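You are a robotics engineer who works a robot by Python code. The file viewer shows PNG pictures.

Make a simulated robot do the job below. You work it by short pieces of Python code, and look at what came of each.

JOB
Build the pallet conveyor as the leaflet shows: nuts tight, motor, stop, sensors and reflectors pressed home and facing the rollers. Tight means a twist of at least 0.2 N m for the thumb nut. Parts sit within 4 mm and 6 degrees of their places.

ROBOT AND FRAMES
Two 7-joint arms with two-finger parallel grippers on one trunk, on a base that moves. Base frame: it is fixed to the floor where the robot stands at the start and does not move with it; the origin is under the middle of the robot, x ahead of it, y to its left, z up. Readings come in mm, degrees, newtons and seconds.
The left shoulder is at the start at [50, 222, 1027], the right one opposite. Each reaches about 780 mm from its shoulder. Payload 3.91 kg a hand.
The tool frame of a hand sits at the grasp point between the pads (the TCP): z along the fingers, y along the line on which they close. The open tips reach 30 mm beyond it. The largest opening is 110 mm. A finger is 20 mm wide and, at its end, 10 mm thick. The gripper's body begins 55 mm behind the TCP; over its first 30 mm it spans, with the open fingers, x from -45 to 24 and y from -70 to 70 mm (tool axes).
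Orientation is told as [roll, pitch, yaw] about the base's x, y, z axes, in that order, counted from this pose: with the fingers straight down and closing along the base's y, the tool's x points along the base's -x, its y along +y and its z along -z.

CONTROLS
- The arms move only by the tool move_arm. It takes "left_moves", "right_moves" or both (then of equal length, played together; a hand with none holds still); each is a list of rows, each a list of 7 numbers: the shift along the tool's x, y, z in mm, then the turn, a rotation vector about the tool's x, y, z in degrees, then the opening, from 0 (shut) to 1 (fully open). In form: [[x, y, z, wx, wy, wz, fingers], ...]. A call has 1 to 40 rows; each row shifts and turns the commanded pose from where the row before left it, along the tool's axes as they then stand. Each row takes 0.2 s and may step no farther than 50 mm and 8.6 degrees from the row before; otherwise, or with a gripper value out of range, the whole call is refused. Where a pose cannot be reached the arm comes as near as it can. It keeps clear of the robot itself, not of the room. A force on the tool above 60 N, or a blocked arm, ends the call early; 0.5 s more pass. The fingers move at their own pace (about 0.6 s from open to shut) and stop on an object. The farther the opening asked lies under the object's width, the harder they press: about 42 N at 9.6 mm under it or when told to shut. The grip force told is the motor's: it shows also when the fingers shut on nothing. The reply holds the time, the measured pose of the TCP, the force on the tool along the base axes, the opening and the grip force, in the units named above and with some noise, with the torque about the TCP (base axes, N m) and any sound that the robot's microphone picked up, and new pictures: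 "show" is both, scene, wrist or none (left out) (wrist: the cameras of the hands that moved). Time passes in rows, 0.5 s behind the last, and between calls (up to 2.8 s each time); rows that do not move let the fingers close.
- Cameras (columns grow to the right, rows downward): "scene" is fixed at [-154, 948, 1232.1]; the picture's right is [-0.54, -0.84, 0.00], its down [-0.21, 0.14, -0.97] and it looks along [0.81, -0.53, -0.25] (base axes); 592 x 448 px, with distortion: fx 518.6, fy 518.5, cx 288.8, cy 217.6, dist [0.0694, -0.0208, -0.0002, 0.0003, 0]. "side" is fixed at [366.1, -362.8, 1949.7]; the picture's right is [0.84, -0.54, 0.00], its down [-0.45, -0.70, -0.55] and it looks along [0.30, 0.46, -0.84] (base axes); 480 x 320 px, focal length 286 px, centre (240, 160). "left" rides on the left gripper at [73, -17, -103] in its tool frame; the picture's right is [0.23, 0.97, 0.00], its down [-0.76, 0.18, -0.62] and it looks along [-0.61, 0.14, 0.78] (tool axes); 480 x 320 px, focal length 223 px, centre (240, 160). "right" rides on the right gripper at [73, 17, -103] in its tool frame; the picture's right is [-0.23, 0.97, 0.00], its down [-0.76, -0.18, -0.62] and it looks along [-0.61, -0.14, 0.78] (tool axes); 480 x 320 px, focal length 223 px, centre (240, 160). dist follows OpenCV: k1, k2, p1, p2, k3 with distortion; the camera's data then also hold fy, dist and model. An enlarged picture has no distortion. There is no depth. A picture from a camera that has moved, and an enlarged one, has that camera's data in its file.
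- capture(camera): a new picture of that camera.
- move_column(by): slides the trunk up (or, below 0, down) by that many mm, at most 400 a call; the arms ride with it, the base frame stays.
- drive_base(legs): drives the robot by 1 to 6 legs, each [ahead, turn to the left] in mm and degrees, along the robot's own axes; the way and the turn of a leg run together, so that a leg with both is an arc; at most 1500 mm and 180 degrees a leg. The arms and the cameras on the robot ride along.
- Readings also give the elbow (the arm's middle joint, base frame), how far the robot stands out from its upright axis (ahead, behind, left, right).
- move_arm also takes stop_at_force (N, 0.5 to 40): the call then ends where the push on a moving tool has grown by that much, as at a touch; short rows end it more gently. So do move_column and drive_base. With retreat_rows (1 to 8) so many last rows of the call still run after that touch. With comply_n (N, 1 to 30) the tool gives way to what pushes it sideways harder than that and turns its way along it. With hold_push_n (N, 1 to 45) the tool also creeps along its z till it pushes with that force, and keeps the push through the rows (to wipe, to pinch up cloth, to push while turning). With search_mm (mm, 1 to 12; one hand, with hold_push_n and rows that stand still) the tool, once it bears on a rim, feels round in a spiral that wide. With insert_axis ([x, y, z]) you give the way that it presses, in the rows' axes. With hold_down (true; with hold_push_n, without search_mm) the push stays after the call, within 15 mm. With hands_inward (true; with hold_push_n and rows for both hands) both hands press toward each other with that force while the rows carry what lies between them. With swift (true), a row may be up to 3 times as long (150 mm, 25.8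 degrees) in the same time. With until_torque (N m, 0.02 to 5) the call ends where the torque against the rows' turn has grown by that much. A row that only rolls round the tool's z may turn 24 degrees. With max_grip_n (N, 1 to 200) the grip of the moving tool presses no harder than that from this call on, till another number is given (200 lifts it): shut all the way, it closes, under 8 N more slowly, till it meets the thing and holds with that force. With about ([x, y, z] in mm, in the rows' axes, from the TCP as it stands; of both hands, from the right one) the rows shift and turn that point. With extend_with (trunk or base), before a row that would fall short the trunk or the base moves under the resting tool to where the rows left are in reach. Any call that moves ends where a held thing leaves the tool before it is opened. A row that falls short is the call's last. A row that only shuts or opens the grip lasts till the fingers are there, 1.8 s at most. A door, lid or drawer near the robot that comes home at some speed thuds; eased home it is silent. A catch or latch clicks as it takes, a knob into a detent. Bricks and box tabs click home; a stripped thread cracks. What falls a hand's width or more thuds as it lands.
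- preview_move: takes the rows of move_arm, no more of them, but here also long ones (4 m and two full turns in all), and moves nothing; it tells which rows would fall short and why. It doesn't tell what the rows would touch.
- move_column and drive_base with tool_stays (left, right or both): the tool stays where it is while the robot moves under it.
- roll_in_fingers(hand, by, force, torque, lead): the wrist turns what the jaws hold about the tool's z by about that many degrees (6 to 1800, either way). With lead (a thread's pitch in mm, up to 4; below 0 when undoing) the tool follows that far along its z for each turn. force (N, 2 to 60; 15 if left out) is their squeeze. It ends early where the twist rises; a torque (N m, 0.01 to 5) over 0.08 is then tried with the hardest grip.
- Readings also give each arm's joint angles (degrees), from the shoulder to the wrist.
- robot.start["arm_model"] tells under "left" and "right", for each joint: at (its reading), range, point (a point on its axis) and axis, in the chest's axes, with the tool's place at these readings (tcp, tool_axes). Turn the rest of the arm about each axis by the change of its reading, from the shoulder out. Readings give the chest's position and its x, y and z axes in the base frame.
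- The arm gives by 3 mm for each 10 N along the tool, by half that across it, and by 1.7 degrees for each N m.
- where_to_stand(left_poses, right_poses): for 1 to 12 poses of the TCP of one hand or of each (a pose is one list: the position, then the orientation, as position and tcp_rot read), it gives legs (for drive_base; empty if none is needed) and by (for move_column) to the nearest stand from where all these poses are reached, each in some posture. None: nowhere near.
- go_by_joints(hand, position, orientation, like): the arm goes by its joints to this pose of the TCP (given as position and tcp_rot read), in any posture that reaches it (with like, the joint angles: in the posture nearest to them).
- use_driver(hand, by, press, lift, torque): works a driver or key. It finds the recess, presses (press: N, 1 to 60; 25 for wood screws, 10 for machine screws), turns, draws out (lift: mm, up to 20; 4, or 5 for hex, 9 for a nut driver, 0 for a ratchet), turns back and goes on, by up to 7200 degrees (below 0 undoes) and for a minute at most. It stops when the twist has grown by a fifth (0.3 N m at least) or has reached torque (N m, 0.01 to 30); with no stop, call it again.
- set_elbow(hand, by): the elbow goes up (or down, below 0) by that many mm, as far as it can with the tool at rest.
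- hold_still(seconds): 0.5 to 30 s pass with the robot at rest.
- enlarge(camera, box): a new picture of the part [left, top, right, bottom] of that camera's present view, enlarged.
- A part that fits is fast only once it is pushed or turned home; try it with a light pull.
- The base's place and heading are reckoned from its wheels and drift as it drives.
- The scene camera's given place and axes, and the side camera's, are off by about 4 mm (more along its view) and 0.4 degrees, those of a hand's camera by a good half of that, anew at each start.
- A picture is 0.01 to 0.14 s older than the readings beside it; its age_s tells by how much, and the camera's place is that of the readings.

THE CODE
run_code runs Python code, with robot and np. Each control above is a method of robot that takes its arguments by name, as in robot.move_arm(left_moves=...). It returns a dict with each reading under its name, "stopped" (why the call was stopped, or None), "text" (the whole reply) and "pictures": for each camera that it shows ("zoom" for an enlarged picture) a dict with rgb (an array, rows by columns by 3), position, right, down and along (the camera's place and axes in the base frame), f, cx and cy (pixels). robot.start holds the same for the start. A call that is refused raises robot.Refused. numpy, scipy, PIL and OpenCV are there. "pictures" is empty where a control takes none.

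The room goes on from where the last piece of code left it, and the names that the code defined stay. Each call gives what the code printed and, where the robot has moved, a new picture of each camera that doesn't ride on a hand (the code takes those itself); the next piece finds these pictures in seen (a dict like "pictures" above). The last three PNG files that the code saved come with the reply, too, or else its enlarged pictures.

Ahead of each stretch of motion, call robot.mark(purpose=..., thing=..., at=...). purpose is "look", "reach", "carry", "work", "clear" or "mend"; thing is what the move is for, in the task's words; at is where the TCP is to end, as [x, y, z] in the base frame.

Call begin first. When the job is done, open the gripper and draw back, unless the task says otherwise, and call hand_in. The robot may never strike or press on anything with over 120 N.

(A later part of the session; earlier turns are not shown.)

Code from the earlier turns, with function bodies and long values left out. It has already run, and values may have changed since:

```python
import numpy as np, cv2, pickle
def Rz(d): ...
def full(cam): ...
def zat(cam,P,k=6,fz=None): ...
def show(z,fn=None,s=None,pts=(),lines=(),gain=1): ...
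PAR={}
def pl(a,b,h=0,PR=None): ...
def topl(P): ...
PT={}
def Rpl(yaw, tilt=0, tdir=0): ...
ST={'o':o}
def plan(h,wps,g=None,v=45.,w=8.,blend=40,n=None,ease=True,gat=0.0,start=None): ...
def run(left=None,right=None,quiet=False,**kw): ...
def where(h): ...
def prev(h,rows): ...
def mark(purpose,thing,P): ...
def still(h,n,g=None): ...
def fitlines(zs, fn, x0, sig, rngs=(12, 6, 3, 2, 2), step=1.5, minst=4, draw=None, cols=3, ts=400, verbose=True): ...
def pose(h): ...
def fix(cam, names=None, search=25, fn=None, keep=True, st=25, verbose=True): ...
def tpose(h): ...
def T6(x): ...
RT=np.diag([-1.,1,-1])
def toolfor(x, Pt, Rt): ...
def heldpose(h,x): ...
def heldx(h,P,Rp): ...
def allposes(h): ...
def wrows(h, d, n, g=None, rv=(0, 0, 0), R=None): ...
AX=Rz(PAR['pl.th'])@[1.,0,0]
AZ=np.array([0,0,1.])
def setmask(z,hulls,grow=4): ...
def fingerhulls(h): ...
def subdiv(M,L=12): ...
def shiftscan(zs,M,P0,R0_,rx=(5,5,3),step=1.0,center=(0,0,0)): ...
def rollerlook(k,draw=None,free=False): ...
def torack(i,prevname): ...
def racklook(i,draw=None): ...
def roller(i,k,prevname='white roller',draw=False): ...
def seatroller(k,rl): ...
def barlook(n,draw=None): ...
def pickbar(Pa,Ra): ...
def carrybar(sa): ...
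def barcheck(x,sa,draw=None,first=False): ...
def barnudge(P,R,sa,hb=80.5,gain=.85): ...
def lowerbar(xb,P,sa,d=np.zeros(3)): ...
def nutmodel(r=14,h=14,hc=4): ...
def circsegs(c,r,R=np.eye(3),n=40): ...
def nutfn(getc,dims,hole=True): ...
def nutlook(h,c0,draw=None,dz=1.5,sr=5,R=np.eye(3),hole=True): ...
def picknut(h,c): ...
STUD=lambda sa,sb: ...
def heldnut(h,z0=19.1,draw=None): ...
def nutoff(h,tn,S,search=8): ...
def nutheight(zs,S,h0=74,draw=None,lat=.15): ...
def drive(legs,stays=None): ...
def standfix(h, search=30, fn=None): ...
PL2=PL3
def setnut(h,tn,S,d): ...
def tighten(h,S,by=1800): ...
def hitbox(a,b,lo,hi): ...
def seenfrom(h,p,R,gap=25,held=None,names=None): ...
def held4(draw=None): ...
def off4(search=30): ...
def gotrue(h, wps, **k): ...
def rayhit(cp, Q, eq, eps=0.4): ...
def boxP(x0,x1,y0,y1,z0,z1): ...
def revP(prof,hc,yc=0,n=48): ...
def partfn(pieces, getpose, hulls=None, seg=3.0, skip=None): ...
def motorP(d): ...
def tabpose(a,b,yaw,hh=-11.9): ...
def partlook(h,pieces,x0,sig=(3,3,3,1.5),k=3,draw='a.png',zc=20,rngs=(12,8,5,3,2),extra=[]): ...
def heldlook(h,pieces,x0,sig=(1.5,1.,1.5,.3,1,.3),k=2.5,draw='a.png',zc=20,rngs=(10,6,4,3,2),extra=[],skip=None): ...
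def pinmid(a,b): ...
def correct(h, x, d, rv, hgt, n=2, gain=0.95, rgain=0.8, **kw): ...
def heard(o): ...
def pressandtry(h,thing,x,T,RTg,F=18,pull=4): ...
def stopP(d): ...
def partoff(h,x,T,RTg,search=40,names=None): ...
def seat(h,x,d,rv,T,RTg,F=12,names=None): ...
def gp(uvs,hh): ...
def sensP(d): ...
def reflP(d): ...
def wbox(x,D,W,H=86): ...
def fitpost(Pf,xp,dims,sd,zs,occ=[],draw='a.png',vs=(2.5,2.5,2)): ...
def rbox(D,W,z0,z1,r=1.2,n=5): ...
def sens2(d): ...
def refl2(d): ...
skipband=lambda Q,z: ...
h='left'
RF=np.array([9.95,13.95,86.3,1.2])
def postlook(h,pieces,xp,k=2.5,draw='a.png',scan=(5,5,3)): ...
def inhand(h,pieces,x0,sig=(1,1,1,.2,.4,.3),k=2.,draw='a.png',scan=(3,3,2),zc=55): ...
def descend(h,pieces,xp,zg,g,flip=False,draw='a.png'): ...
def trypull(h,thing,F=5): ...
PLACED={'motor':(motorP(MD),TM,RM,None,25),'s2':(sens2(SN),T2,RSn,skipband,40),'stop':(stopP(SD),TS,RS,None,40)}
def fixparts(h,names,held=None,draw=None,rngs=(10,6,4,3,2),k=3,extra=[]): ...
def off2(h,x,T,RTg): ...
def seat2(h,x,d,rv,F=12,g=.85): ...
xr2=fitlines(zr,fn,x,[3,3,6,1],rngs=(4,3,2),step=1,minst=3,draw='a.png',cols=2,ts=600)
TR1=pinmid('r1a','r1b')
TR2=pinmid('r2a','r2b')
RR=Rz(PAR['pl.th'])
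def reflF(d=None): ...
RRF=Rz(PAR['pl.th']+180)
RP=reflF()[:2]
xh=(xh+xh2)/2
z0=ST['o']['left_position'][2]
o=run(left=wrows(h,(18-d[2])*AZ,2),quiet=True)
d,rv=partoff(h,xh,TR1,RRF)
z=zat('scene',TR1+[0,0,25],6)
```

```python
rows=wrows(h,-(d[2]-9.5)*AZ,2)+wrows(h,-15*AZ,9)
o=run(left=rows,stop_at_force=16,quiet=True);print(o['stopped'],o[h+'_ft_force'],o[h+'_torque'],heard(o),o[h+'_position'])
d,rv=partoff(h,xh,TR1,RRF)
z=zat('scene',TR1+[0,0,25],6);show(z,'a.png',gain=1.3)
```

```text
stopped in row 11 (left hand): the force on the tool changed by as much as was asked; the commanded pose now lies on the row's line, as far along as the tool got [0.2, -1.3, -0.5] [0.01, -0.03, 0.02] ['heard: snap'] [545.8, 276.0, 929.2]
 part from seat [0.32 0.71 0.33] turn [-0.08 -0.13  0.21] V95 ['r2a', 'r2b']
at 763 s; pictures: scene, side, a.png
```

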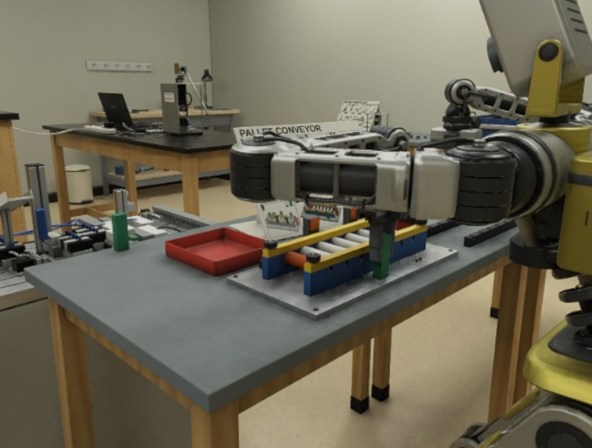

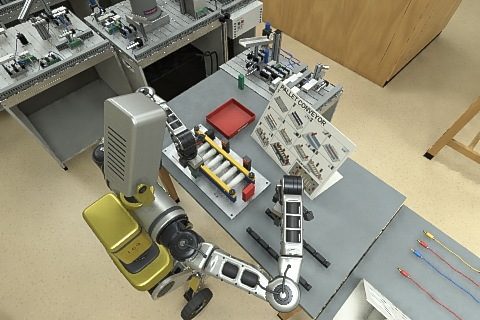

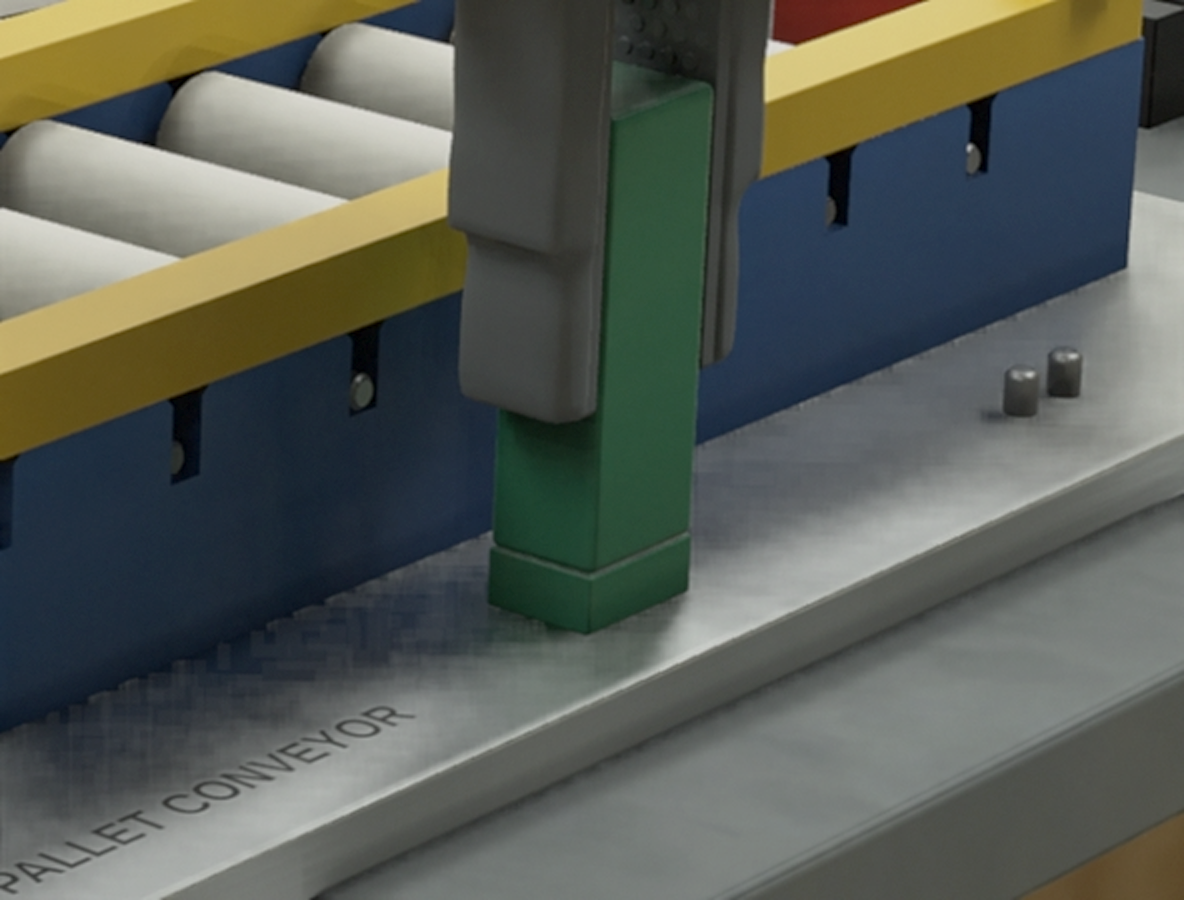

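```python
PLACED['r1']=(refl2(RF)[:2],TR1,RR,skipband,40)
p,R=pose(h);a=topl(p)
mark('clear','reflector',pl(-55,150,152))
o=run(left=still(h,1,0.42),quiet=True);print(heard(o),o['left_finger_gap'])
rows=plan(h,[(pl(a[0],a[1],140),None),(pl(-55,150,152),Rpl(196))],blend=18);assert prev(h,rows)
o=run(left=rows);print(heard(o))
P4,_=tabpose(*xr2[:3]);mark('reach','reflector',P4+[0,0,70])
o=drive([[68,-24]]);print(heard(o))
standfix('left',50,'b.png');allposes('left')
z=full('left');show(z,'a.png',pts=[PT[n](PAR) for n in PL2])
```

```text
[] 46.2
t=765.6 stop=None
 left p=[557.5, 409.0, 1013.1] r=[0.0, -0.1, -153.2] F=[-0.2, 0.3, 1.3] T=[-0.01, -0.01, -0.02] gap=46.2 gf=0.1
    q=[97.1, 57.7, -73.9, 127.5, -72.9, 105.1, 88.5] elbow=[410.4, 642.6, 1121.3]
 base=[274.9, 145.1, 10.7] chest=[277.8, 144.3, 1096.4]
 >> left joints allow a turn about the tool's z of: [260.0, -80.0]
 >> stops so far: 1
   plate coords left [-54.43 149.07 151.5 ] rpy [  -0.02   -0.13 -164.08]
[]
t=767.4 stop=None
 left p=[708.1, 269.7, 1012.4] r=[-0.2, -0.1, -177.4] F=[-0.1, 0.0, -0.9] T=[0.0, -0.01, -0.01] gap=46.2 gf=0.0
    q=[97.1, 57.6, -73.9, 127.5, -73.0, 105.0, 88.6] elbow=[668.2, 542.5, 1122.2]
 right p=[627.3, -264.1, 1011.7] r=[0.0, 0.2, 87.1] F=[0.7, 0.0, 0.0] T=[0.01, -0.01, -0.02] gap=72.4 gf=0.1
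    q=[100.4, 73.4, -81.0, 113.7, -79.5, 106.1, 121.7] elbow=[377.3, -381.2, 1118.1]
 base=[346.6, 145.0, -13.2] chest=[345.8, 145.3, 1097.5]
 >> stops so far: 1
axis [-311.  -70.] rel -24.1
   plate coords left [ 66.22 -15.93 151.96] rpy [ -0.13  -0.16 171.71]
   plate coords right [-110.69 -524.01  149.97] rpy [ 0.01  0.1  76.17]
[]
view (177, 'left') n 1 med mm 0.00 worst scrFR 0.00
S6.x=4.97(1.91) S6.y=6.08(5.64) S6.z=-0.00(0.30) S6.th=1.32(0.73)
V96.tx=-0.13(1.48) V96.rx=0.00(0.15) V96.ty=-0.10(1.48) V96.ry=-0.01(0.15) V96.tz=0.07(1.49) V96.rz=-0.01(0.15)
['scrFR']
tcp  [ 67.33  -8.73 151.99] [ -0.2   -0.1  172.19]
cam  [ 66.27  -9.19 151.95] [ -0.13  -0.16 172.16]
true [ 66.29  -9.04 151.83] [ -0.14  -0.16 172.16]
at 767 s; pictures: scene, side, b.png, a.png
```

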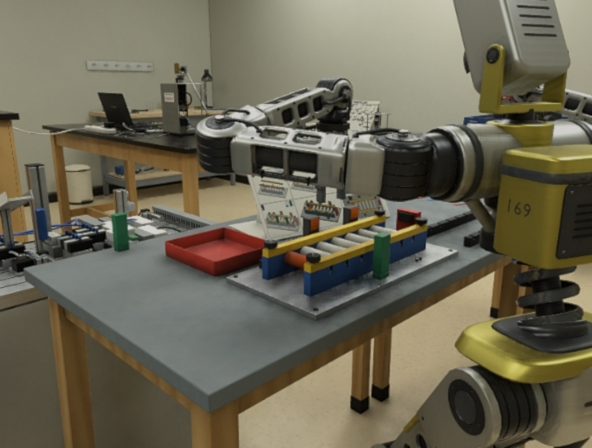

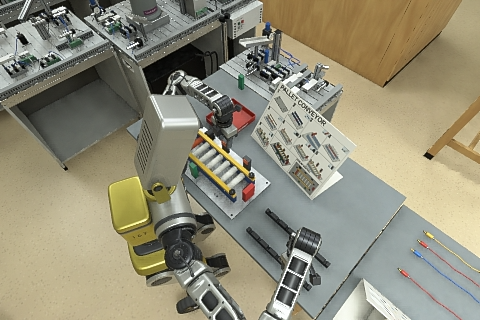

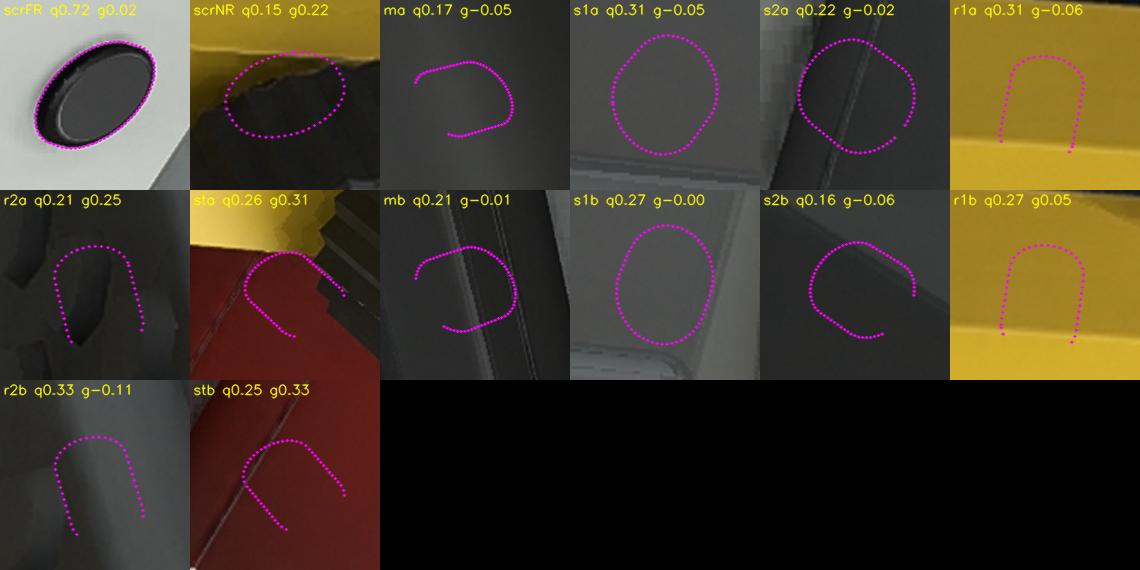

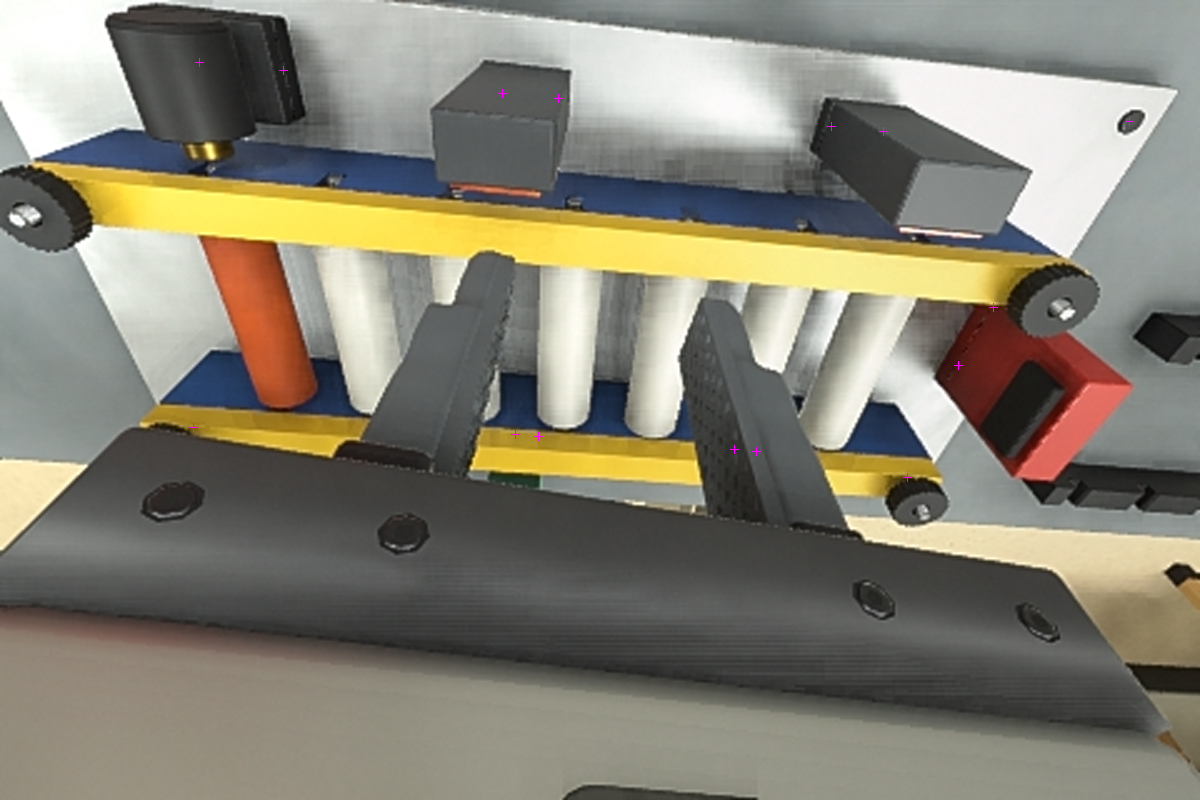

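```python
fixparts(h,['motor','s1','s2'],draw='a.png');allposes(h)
AL=32.
Rg=Rpl(180+xr2[2],AL,xr2[2]);zt=Rg[:,2]
Pg=P4+[0,0,62]-10*zt
print(topl(Pg),np.round(Rg.T@(P4-Pg),2))
st=tpose(h)
wps=[(pl(185,175,148),Rpl(178,14,0)),(pl(340,275,128),Rpl(180,29,0)),(Pg-58*zt,Rg)]
rows=plan(h,wps,.44,start=st,blend=50);print(len(rows),prev(h,rows))
print(robot.preview_move(left_moves=rows+[[0,0,58,0,0,0,.44]])['text'])
```

```text
fit [ 1.22  0.09  1.41  0.02  0.02 -0.23] sd [0.14 0.13 0.1  0.04 0.03 0.02] n 935 inl 0.84 med mm 0.065
tcp  [ 67.33  -8.73 151.99] [ -0.2   -0.1  172.19]
cam  [ 66.27  -9.19 151.95] [ -0.13  -0.16 172.16]
true [ 65.47 -10.51 150.87] [ -0.26  -0.16 172.36]
[444.67  281.918  58.58 ] [-32.85   0.    62.58]
12 True
every row is in reach
at 767 s; pictures: scene, side, a.png
```

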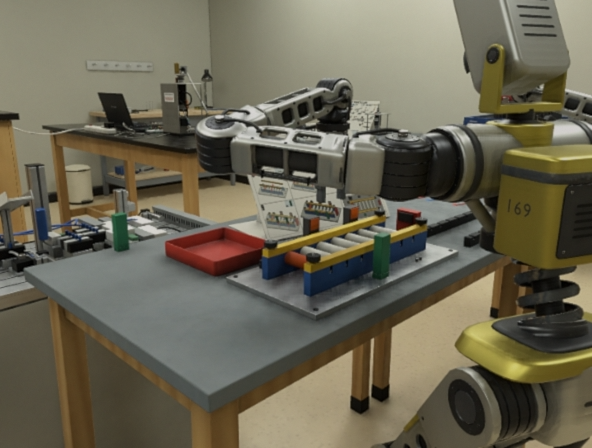

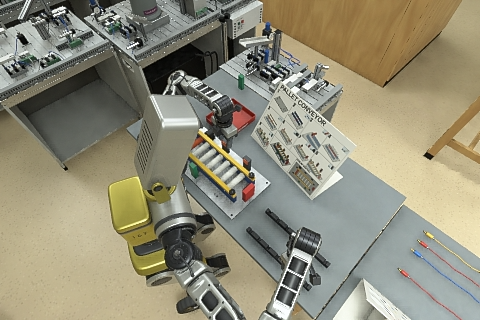

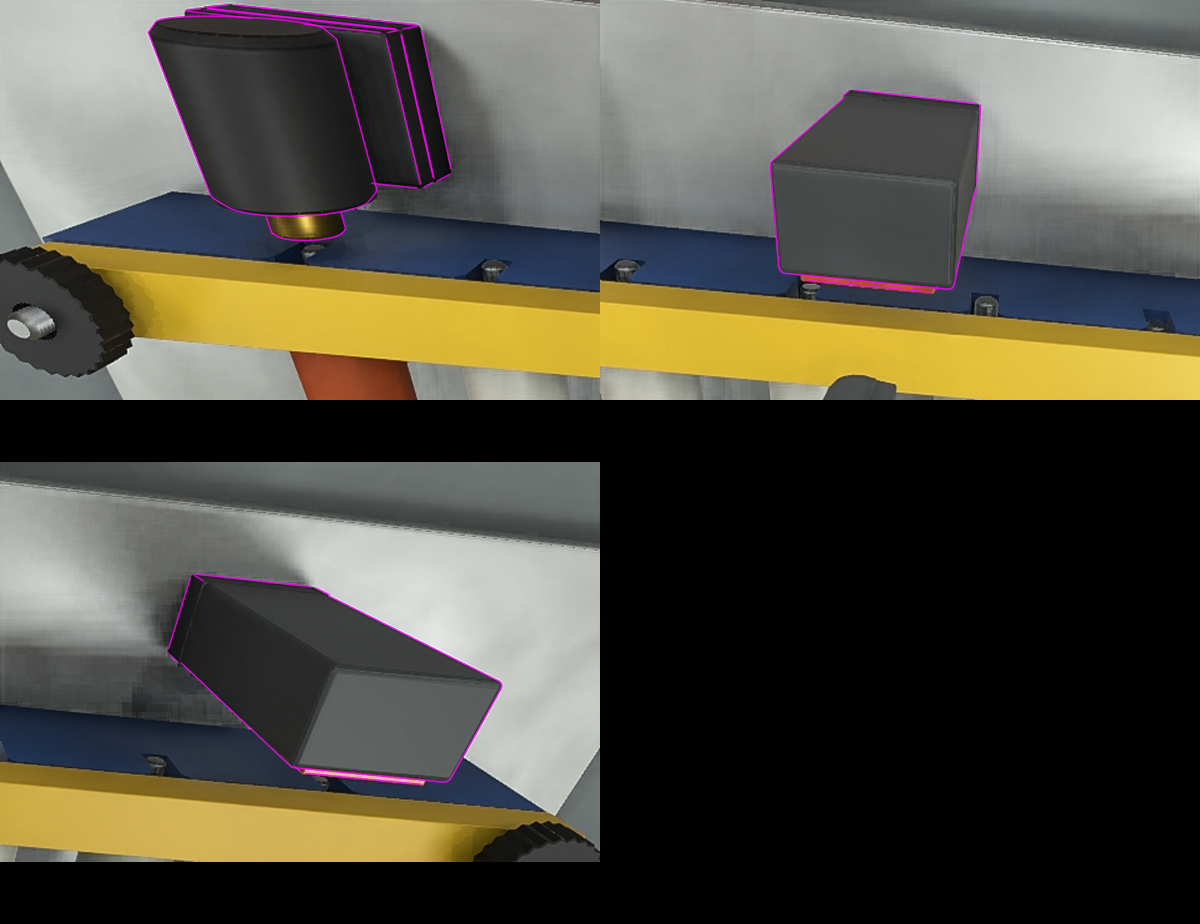

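```python
o=run(left=rows)
z=full(h);show(z,'b.png',pts=[P4,P4+[0,0,86]])
xp=postlook(h,RP,np.r_[xr2[:2],xr2[2]+180,-12],draw='a.png',scan=(10,10,4))
P,R=tabpose(*xp);print(np.round(heldx(h,P,R),2))
z=zat('scene',P4+[0,0,70],5);show(z,'c.png')
```

```text
t=770.2 stop=None
 left p=[996.3, 619.1, 969.1] r=[-0.1, 32.1, -170.0] F=[0.4, 0.4, 0.6] T=[-0.03, 0.01, 0.01] gap=48.1 gf=0.0
    q=[82.5, 72.9, -72.7, 63.2, -104.0, 66.8, 13.8] elbow=[611.8, 597.7, 1093.5]
 base=[346.8, 145.0, -13.3] chest=[344.7, 145.0, 1101.2]
 >> left joints allow a turn about the tool's z of: [180.0, -160.0]
 >> stops so far: 1
   plate coords left [414.62 284.   107.84] rpy [ -0.04  32.02 179.62]
fit [449.2  281.11 180.84 -11.05] sd [0.08 0.07 0.37 0.4 ] n 244 inl 0.93 med mm 0.048
[-33.7    2.75 119.15   0.3  -32.02  -1.17]
at 770 s; pictures: scene, side, b.png, a.png, c.png
```

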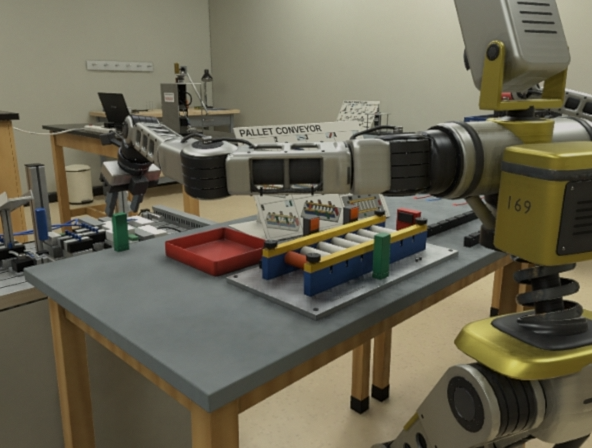

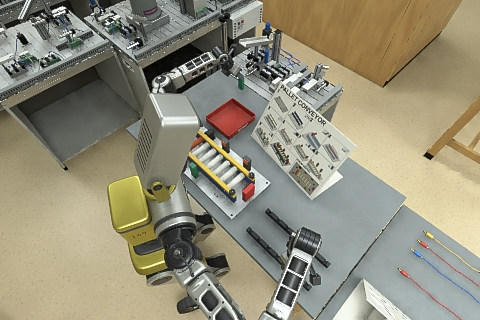

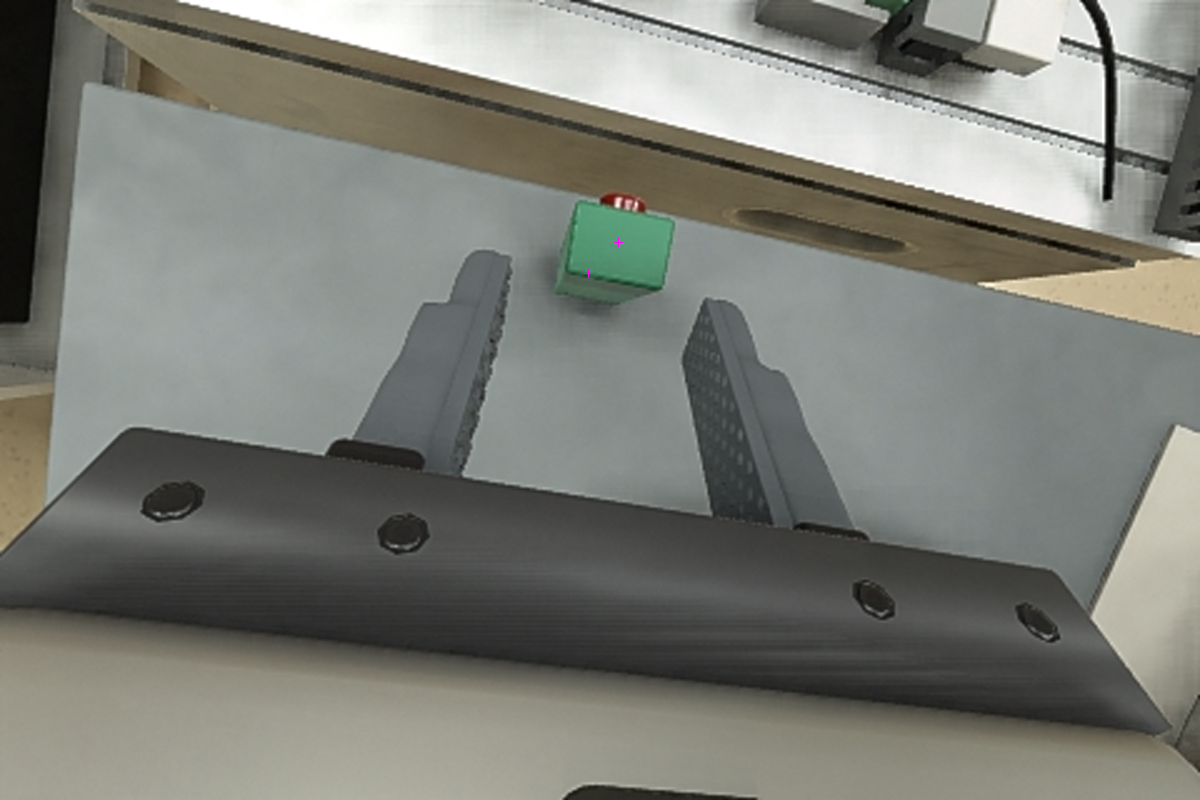

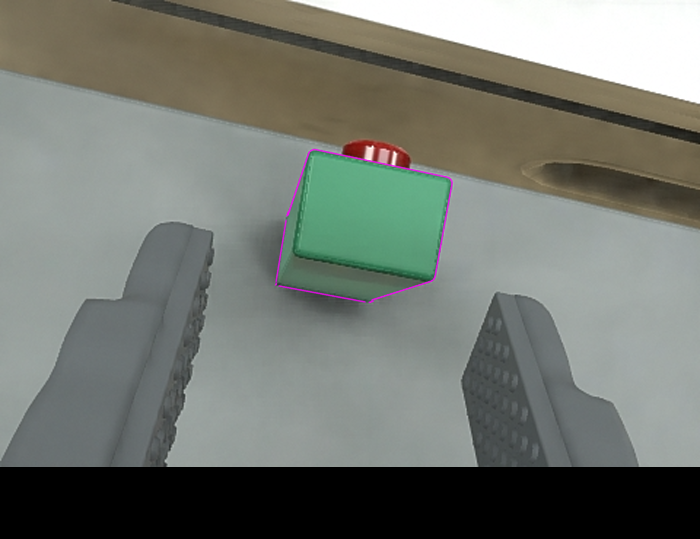

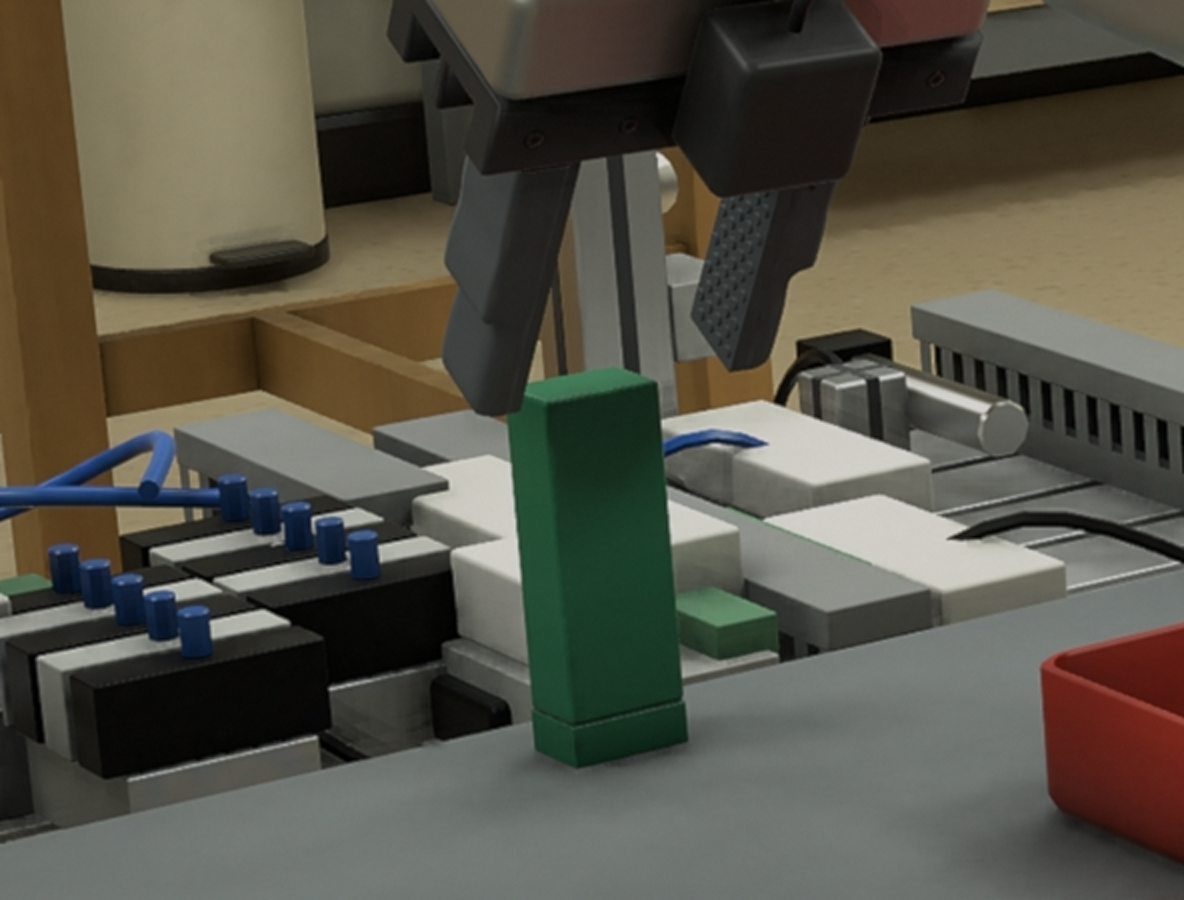

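```python
Rg=Rpl(xp[2],AL,xp[2]-180);zt=Rg[:,2];Pg=P+[0,0,62]-10*zt
o=gotrue(h,[(Pg-44*zt,Rg),(Pg,Rg)],v=26,blend=6);print(o['left_ft_force'],o['stopped'])
xp2=postlook(h,RP,xp,draw='a.png',scan=(4,4,2),k=2)
P,R=tabpose(*xp2);t=heldx(h,P,R);print(np.round(t,2));where(h)
z=zat('scene',P4+[0,0,60],5);show(z,'c.png')
```

```text
[-0.1, -0.9, 0.6] None
fit [448.63 280.3  180.75 -10.68] sd [0.05 0.05 0.32 0.38] n 236 inl 0.90 med mm 0.078
[-34.66  -0.79  62.36   0.08 -31.99  -0.07]
   plate coords left [445.01 279.54  60.58] rpy [   0.07   31.99 -179.29]
at 771 s; pictures: scene, side, a.png, c.png
```

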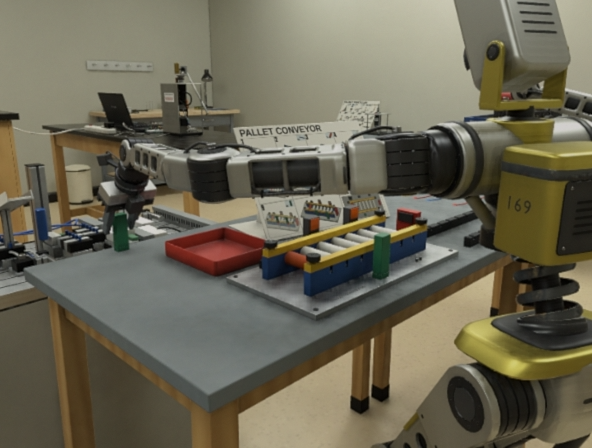

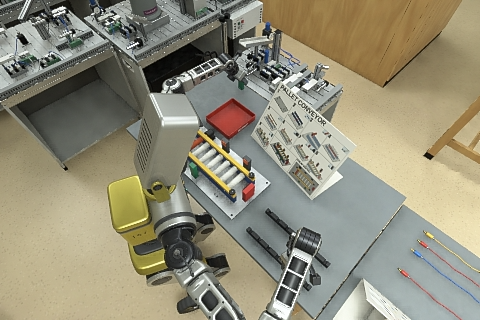

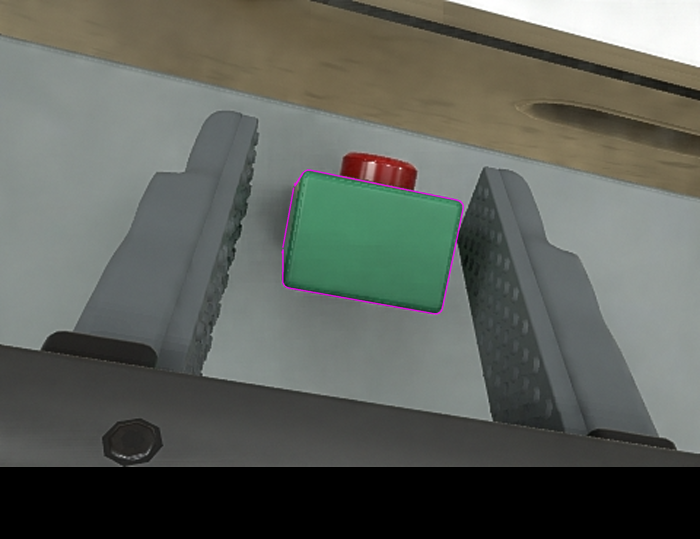

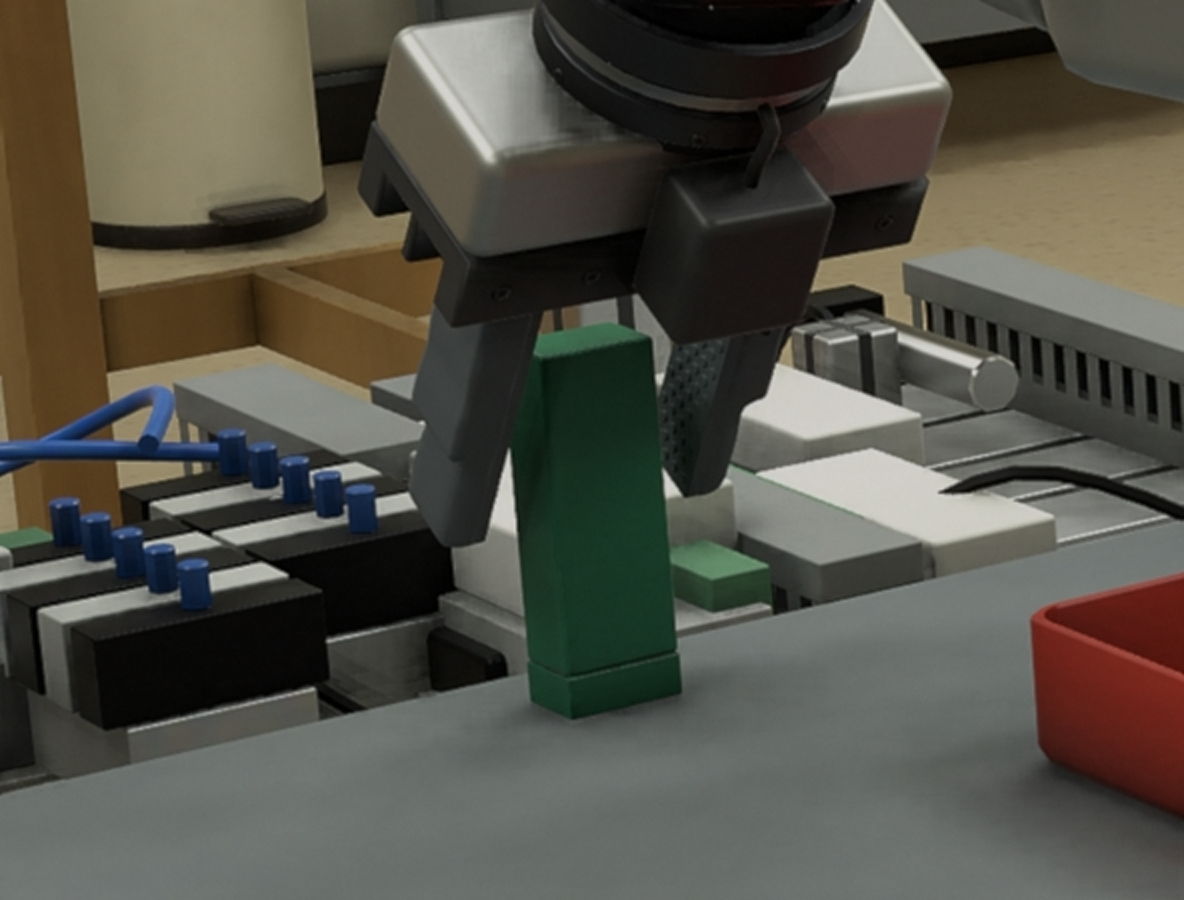

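```python
o=run(left=[[0,-.5,0,0,0,0,0.0]]);assert 25<o['left_finger_gap']<29
def inhand2(h,pieces,x0,sig=(1,1,1,.2,.15,.3),draw='a.png',extra=[],zc=75,k=2.5,occ=[]):
    P,R=heldpose(h,x0);z=zat(h,P+R@[0,0,zc],k);FH=fingerhulls(h);setmask(z,FH,2);p_,R_=tpose(h);x0=np.array(x0,float)
    def gp(x,z_):
        t,Rr=T6(x);return p_+R_@t,R_@Rr@RT
    fn=partfn(lambda x:pieces,gp,hulls=lambda z_:FH+(occ if z_ is not z else []),skip=skipband)
    x=fitlines([z]+extra,fn,x0,sig,rngs=(8,5,3),step=1,minst=3,verbose=False);fn.cache.clear();x[3:]=x0[3:]*.5+x[3:]*.5
    return fitlines([z]+extra,fn,x,sig,rngs=(3,2,2),step=1,minst=3,draw=draw,cols=1+len(extra),ts=700)
x0=t.copy();x0[1]=-.2;x0[3]=x0[5]=0
xh=inhand2(h,RP,x0)
mark('carry','reflector',toolfor(xh,TR2,RRF)[0])
p,R=pose(h);a=topl(p)
wps=[(pl(a[0]-12,a[1],118),None),(pl(210,180,172),Rz(-8)@R),(pl(25,-110,176),Rz(-24.5)@R)]
rows=plan(h,wps,blend=40);print(len(rows),prev(h,rows))
```

```text
t=771.8 stop=None
 left p=[1027.2, 621.3, 921.6] r=[0.0, 32.2, -168.9] F=[-0.4, 0.4, -1.0] T=[-0.03, -0.01, 0.01] gap=27.1 gf=41.7
    q=[78.3, 65.4, -73.4, 50.9, -103.0, 59.9, 10.4] elbow=[638.2, 571.9, 1078.0]
 base=[346.9, 145.0, -13.3] chest=[344.8, 145.1, 1101.2]
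 >> left joints allow a turn about the tool's z of: [180.0, -160.0]
 >> stops so far: 1
   plate coords left [444.84 280.25  61.46] rpy [   0.06   32.08 -179.25]
fit [-34.28  -0.02  62.01   0.02 -31.99  -0.06] sd [0.34 0.86 0.42 0.2  0.15 0.26] n 38 inl 0.95 med mm 0.024
16 True
at 772 s; pictures: scene, side, a.png
```

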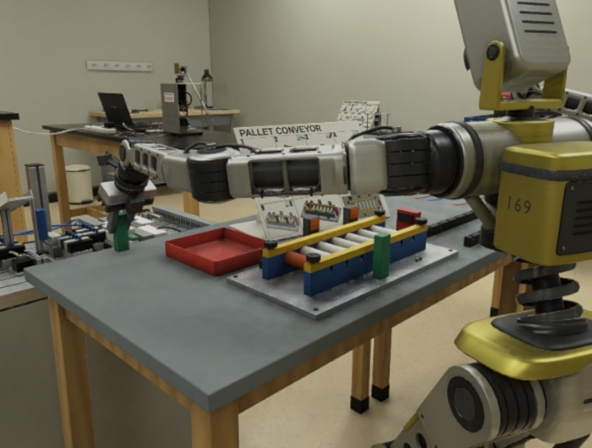

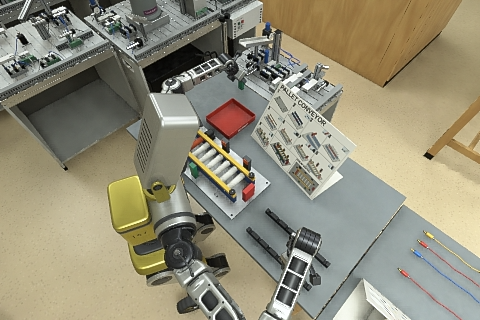

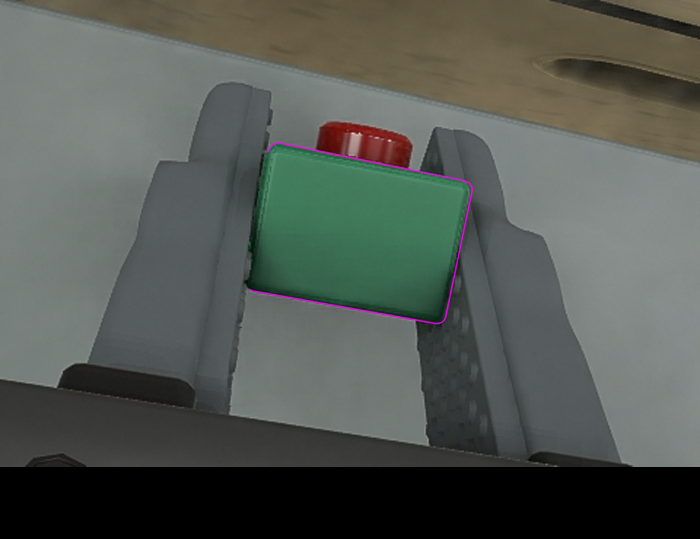

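```python
o=run(left=rows);print(heard(o));assert o['stopped'] is None and o['left_finger_gap']>25
P,R=heldpose(h,xh);print('foot',np.round(topl(P),1));assert topl(P)[2]>97
o=drive([[-72,24]]);print(heard(o))
standfix('left',50,'b.png');allposes('left')
z=full('left');show(z,'a.png',pts=[PT[n](PAR) for n in PL2])
```

```text
t=775.5 stop=None
 left p=[687.4, 161.5, 1036.1] r=[0.3, 31.9, 166.9] F=[-0.2, 0.0, 0.2] T=[0.01, 0.02, 0.0] gap=27.1 gf=42.1
    q=[107.6, 35.0, -79.8, 139.6, -96.3, 99.9, 103.2] elbow=[717.1, 444.4, 1180.2]
 base=[346.8, 145.0, -13.3] chest=[344.7, 143.8, 1098.9]
 >> left joints allow a turn about the tool's z of: [270.0, -70.0]
 >> stops so far: 1
   plate coords left [  26.5  -111.49  174.06] rpy [  0.35  31.9  156.5 ]
[]
foot [  29.7 -113.3  103.3]
t=777.2 stop=None
 left p=[579.8, 302.1, 1035.5] r=[0.3, 31.9, -169.1] F=[0.3, -0.2, -1.4] T=[0.03, 0.0, 0.01] gap=27.1 gf=42.0
    q=[107.5, 35.2, -79.8, 139.7, -96.3, 99.9, 103.0] elbow=[494.4, 572.2, 1177.4]
 right p=[700.0, -109.6, 1011.1] r=[0.0, 0.1, 111.1] F=[0.5, -0.3, 1.0] T=[-0.01, -0.01, 0.02] gap=72.4 gf=0.0
    q=[100.7, 73.7, -81.8, 114.0, -79.6, 105.6, 121.7] elbow=[518.0, -317.0, 1120.4]
 base=[276.8, 145.7, 10.9] chest=[275.1, 145.7, 1098.4]
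 >> stops so far: 1
axis [-379.  -53.] rel 0.5
   plate coords left [-52.23  46.08 175.23] rpy [   0.2    31.84 -179.49]
   plate coords right [  -8.63 -381.09  148.83] rpy [  0.1    0.18 100.73]
[]
view (179, 'left') n 5 med mm 0.02 worst scrFR 0.02
S7.x=4.59(1.56) S7.y=1.77(1.69) S7.z=-0.08(0.29) S7.th=1.09(0.15)
V97.tx=-0.18(1.46) V97.rx=0.08(0.05) V97.ty=-0.22(1.46) V97.ry=0.05(0.05) V97.tz=2.10(0.41) V97.rz=0.02(0.15)
['scrFR', 'scrNL', 'scrNR', 'r2a', 'r2b']
tcp  [-53.55  42.49 175.01] [   0.3    31.9  -179.73]
cam  [-52.77  42.24 175.15] [   0.2    31.84 -179.71]
true [-52.63  42.08 173.02] [   0.23   31.92 -179.69]
at 777 s; pictures: scene, side, b.png, a.png
```

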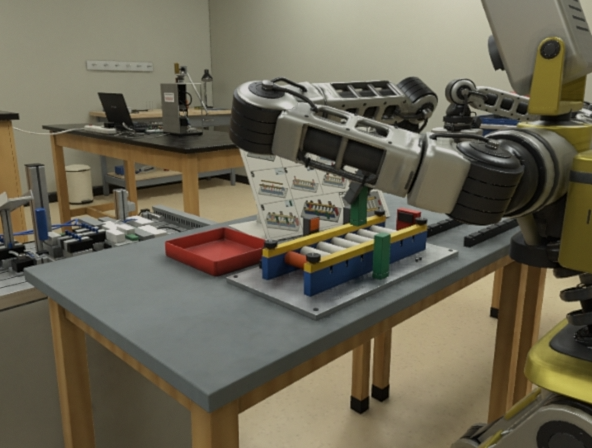

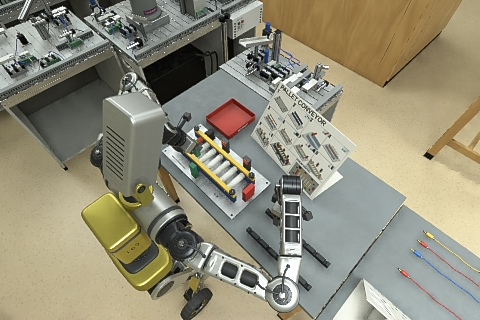

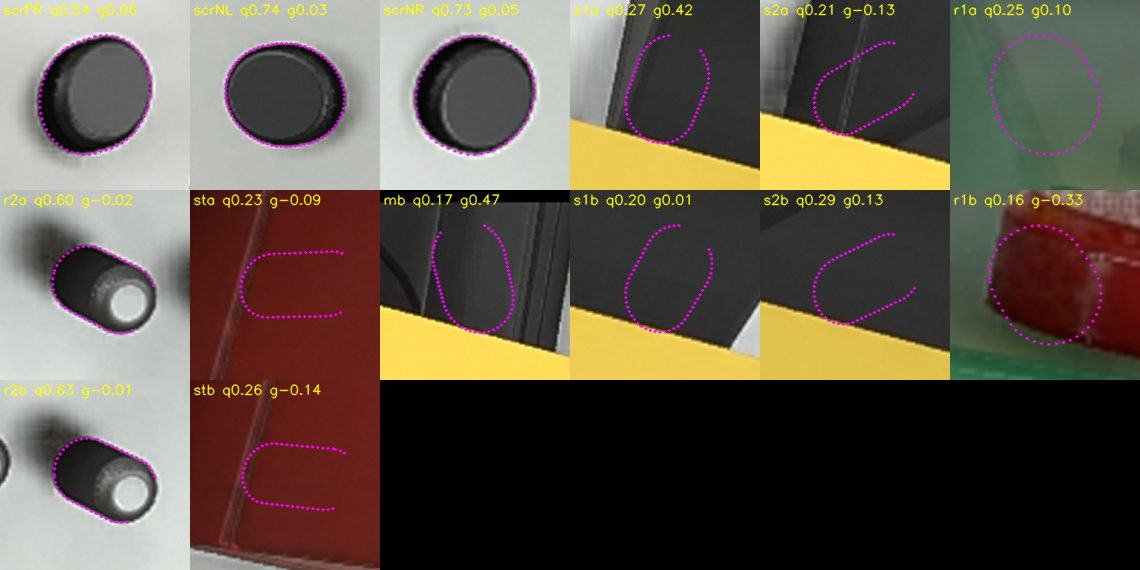

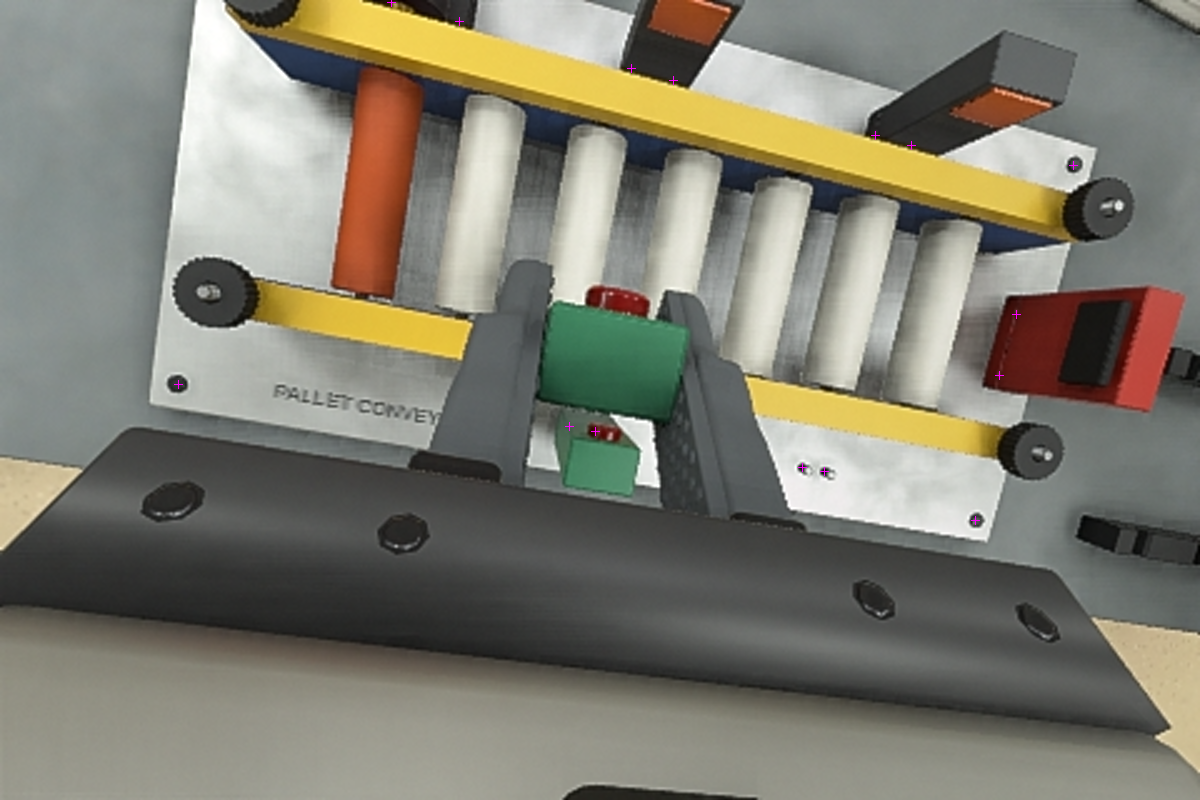

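```python
xh2=inhand2(h,RP,xh,draw=None)
Pt,Rt=toolfor(xh2,TR2-4*AX+30*AZ,RRF)
st=tpose(h);a=topl(st[0]);b=topl(Pt)
rows=plan(h,[(pl(b[0]-3,b[1]+12,172),Rt),(Pt,Rt)],start=st,blend=30,v=[42,30]);assert prev(h,rows)
o=run(left=rows);print(heard(o))
fix(h,search=50,fn='b.png');allposes(h)
z=full(h);show(z,'c.png',pts=[PT[n](PAR) for n in PL2])
P,R=heldpose(h,xh2);zsn=zat('scene',P+[0,0,30],6)
R1BOX=boxP(-11,15,-15,15,0,87)[1]@RR.T+TR1
xh3=inhand2(h,RP,xh2,draw=None)
P,R=heldpose(h,xh3);fn=partfn(lambda x:RP,lambda x,z:(P,R));show(zsn,'a.png',lines=fn(None,zsn),gain=1.3)
d,rv=off2(h,xh3,TR2,RRF)
```

```text
fit [-34.06   0.19  61.76   0.04 -31.99  -0.14] sd [0.35 0.51 0.44 0.19 0.15 0.27] n 37 inl 0.97 med mm 0.031
t=779.1 stop=None
 left p=[561.4, 141.7, 961.2] r=[0.0, 32.1, -169.4] F=[-0.1, -0.1, -1.3] T=[0.04, 0.0, -0.01] gap=27.1 gf=41.9
    q=[112.4, -4.9, -95.8, 124.1, -100.9, 91.1, 128.9] elbow=[561.1, 382.9, 1207.7]
 base=[276.6, 145.7, 11.0] chest=[274.1, 145.3, 1098.7]
 >> left joints allow a turn about the tool's z of: [300.0, -50.0]
 >> stops so far: 1
   plate coords left [-100.59 -112.56  100.52] rpy [  0.17  31.97 179.91]
[]
view (181, 'left') n 1 med mm 0.00 worst scrNR 0.00
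left ['scrNR']
V98.tx=0.04(0.80) V98.rx=0.01(0.14) V98.ty=-0.23(0.62) V98.ry=0.00(0.14) V98.tz=-0.01(1.41) V98.rz=-0.00(0.15)
tcp  [-101.23 -111.76  100.71] [ -0.    32.1  179.97]
cam  [-100.59 -112.56  100.52] [  0.17  31.97 179.91]
true [-100.33 -112.56  100.51] [  0.17  31.98 179.92]
fit [-34.16   0.45  61.94   0.05 -31.99  -0.2 ] sd [0.34 0.52 0.43 0.19 0.15 0.27] n 38 inl 0.97 med mm 0.020
 part from seat [-3.94 -0.01 29.88] turn [-0.15  0.01  0.03]
at 779 s; pictures: scene, side, b.png, c.png, a.png
```

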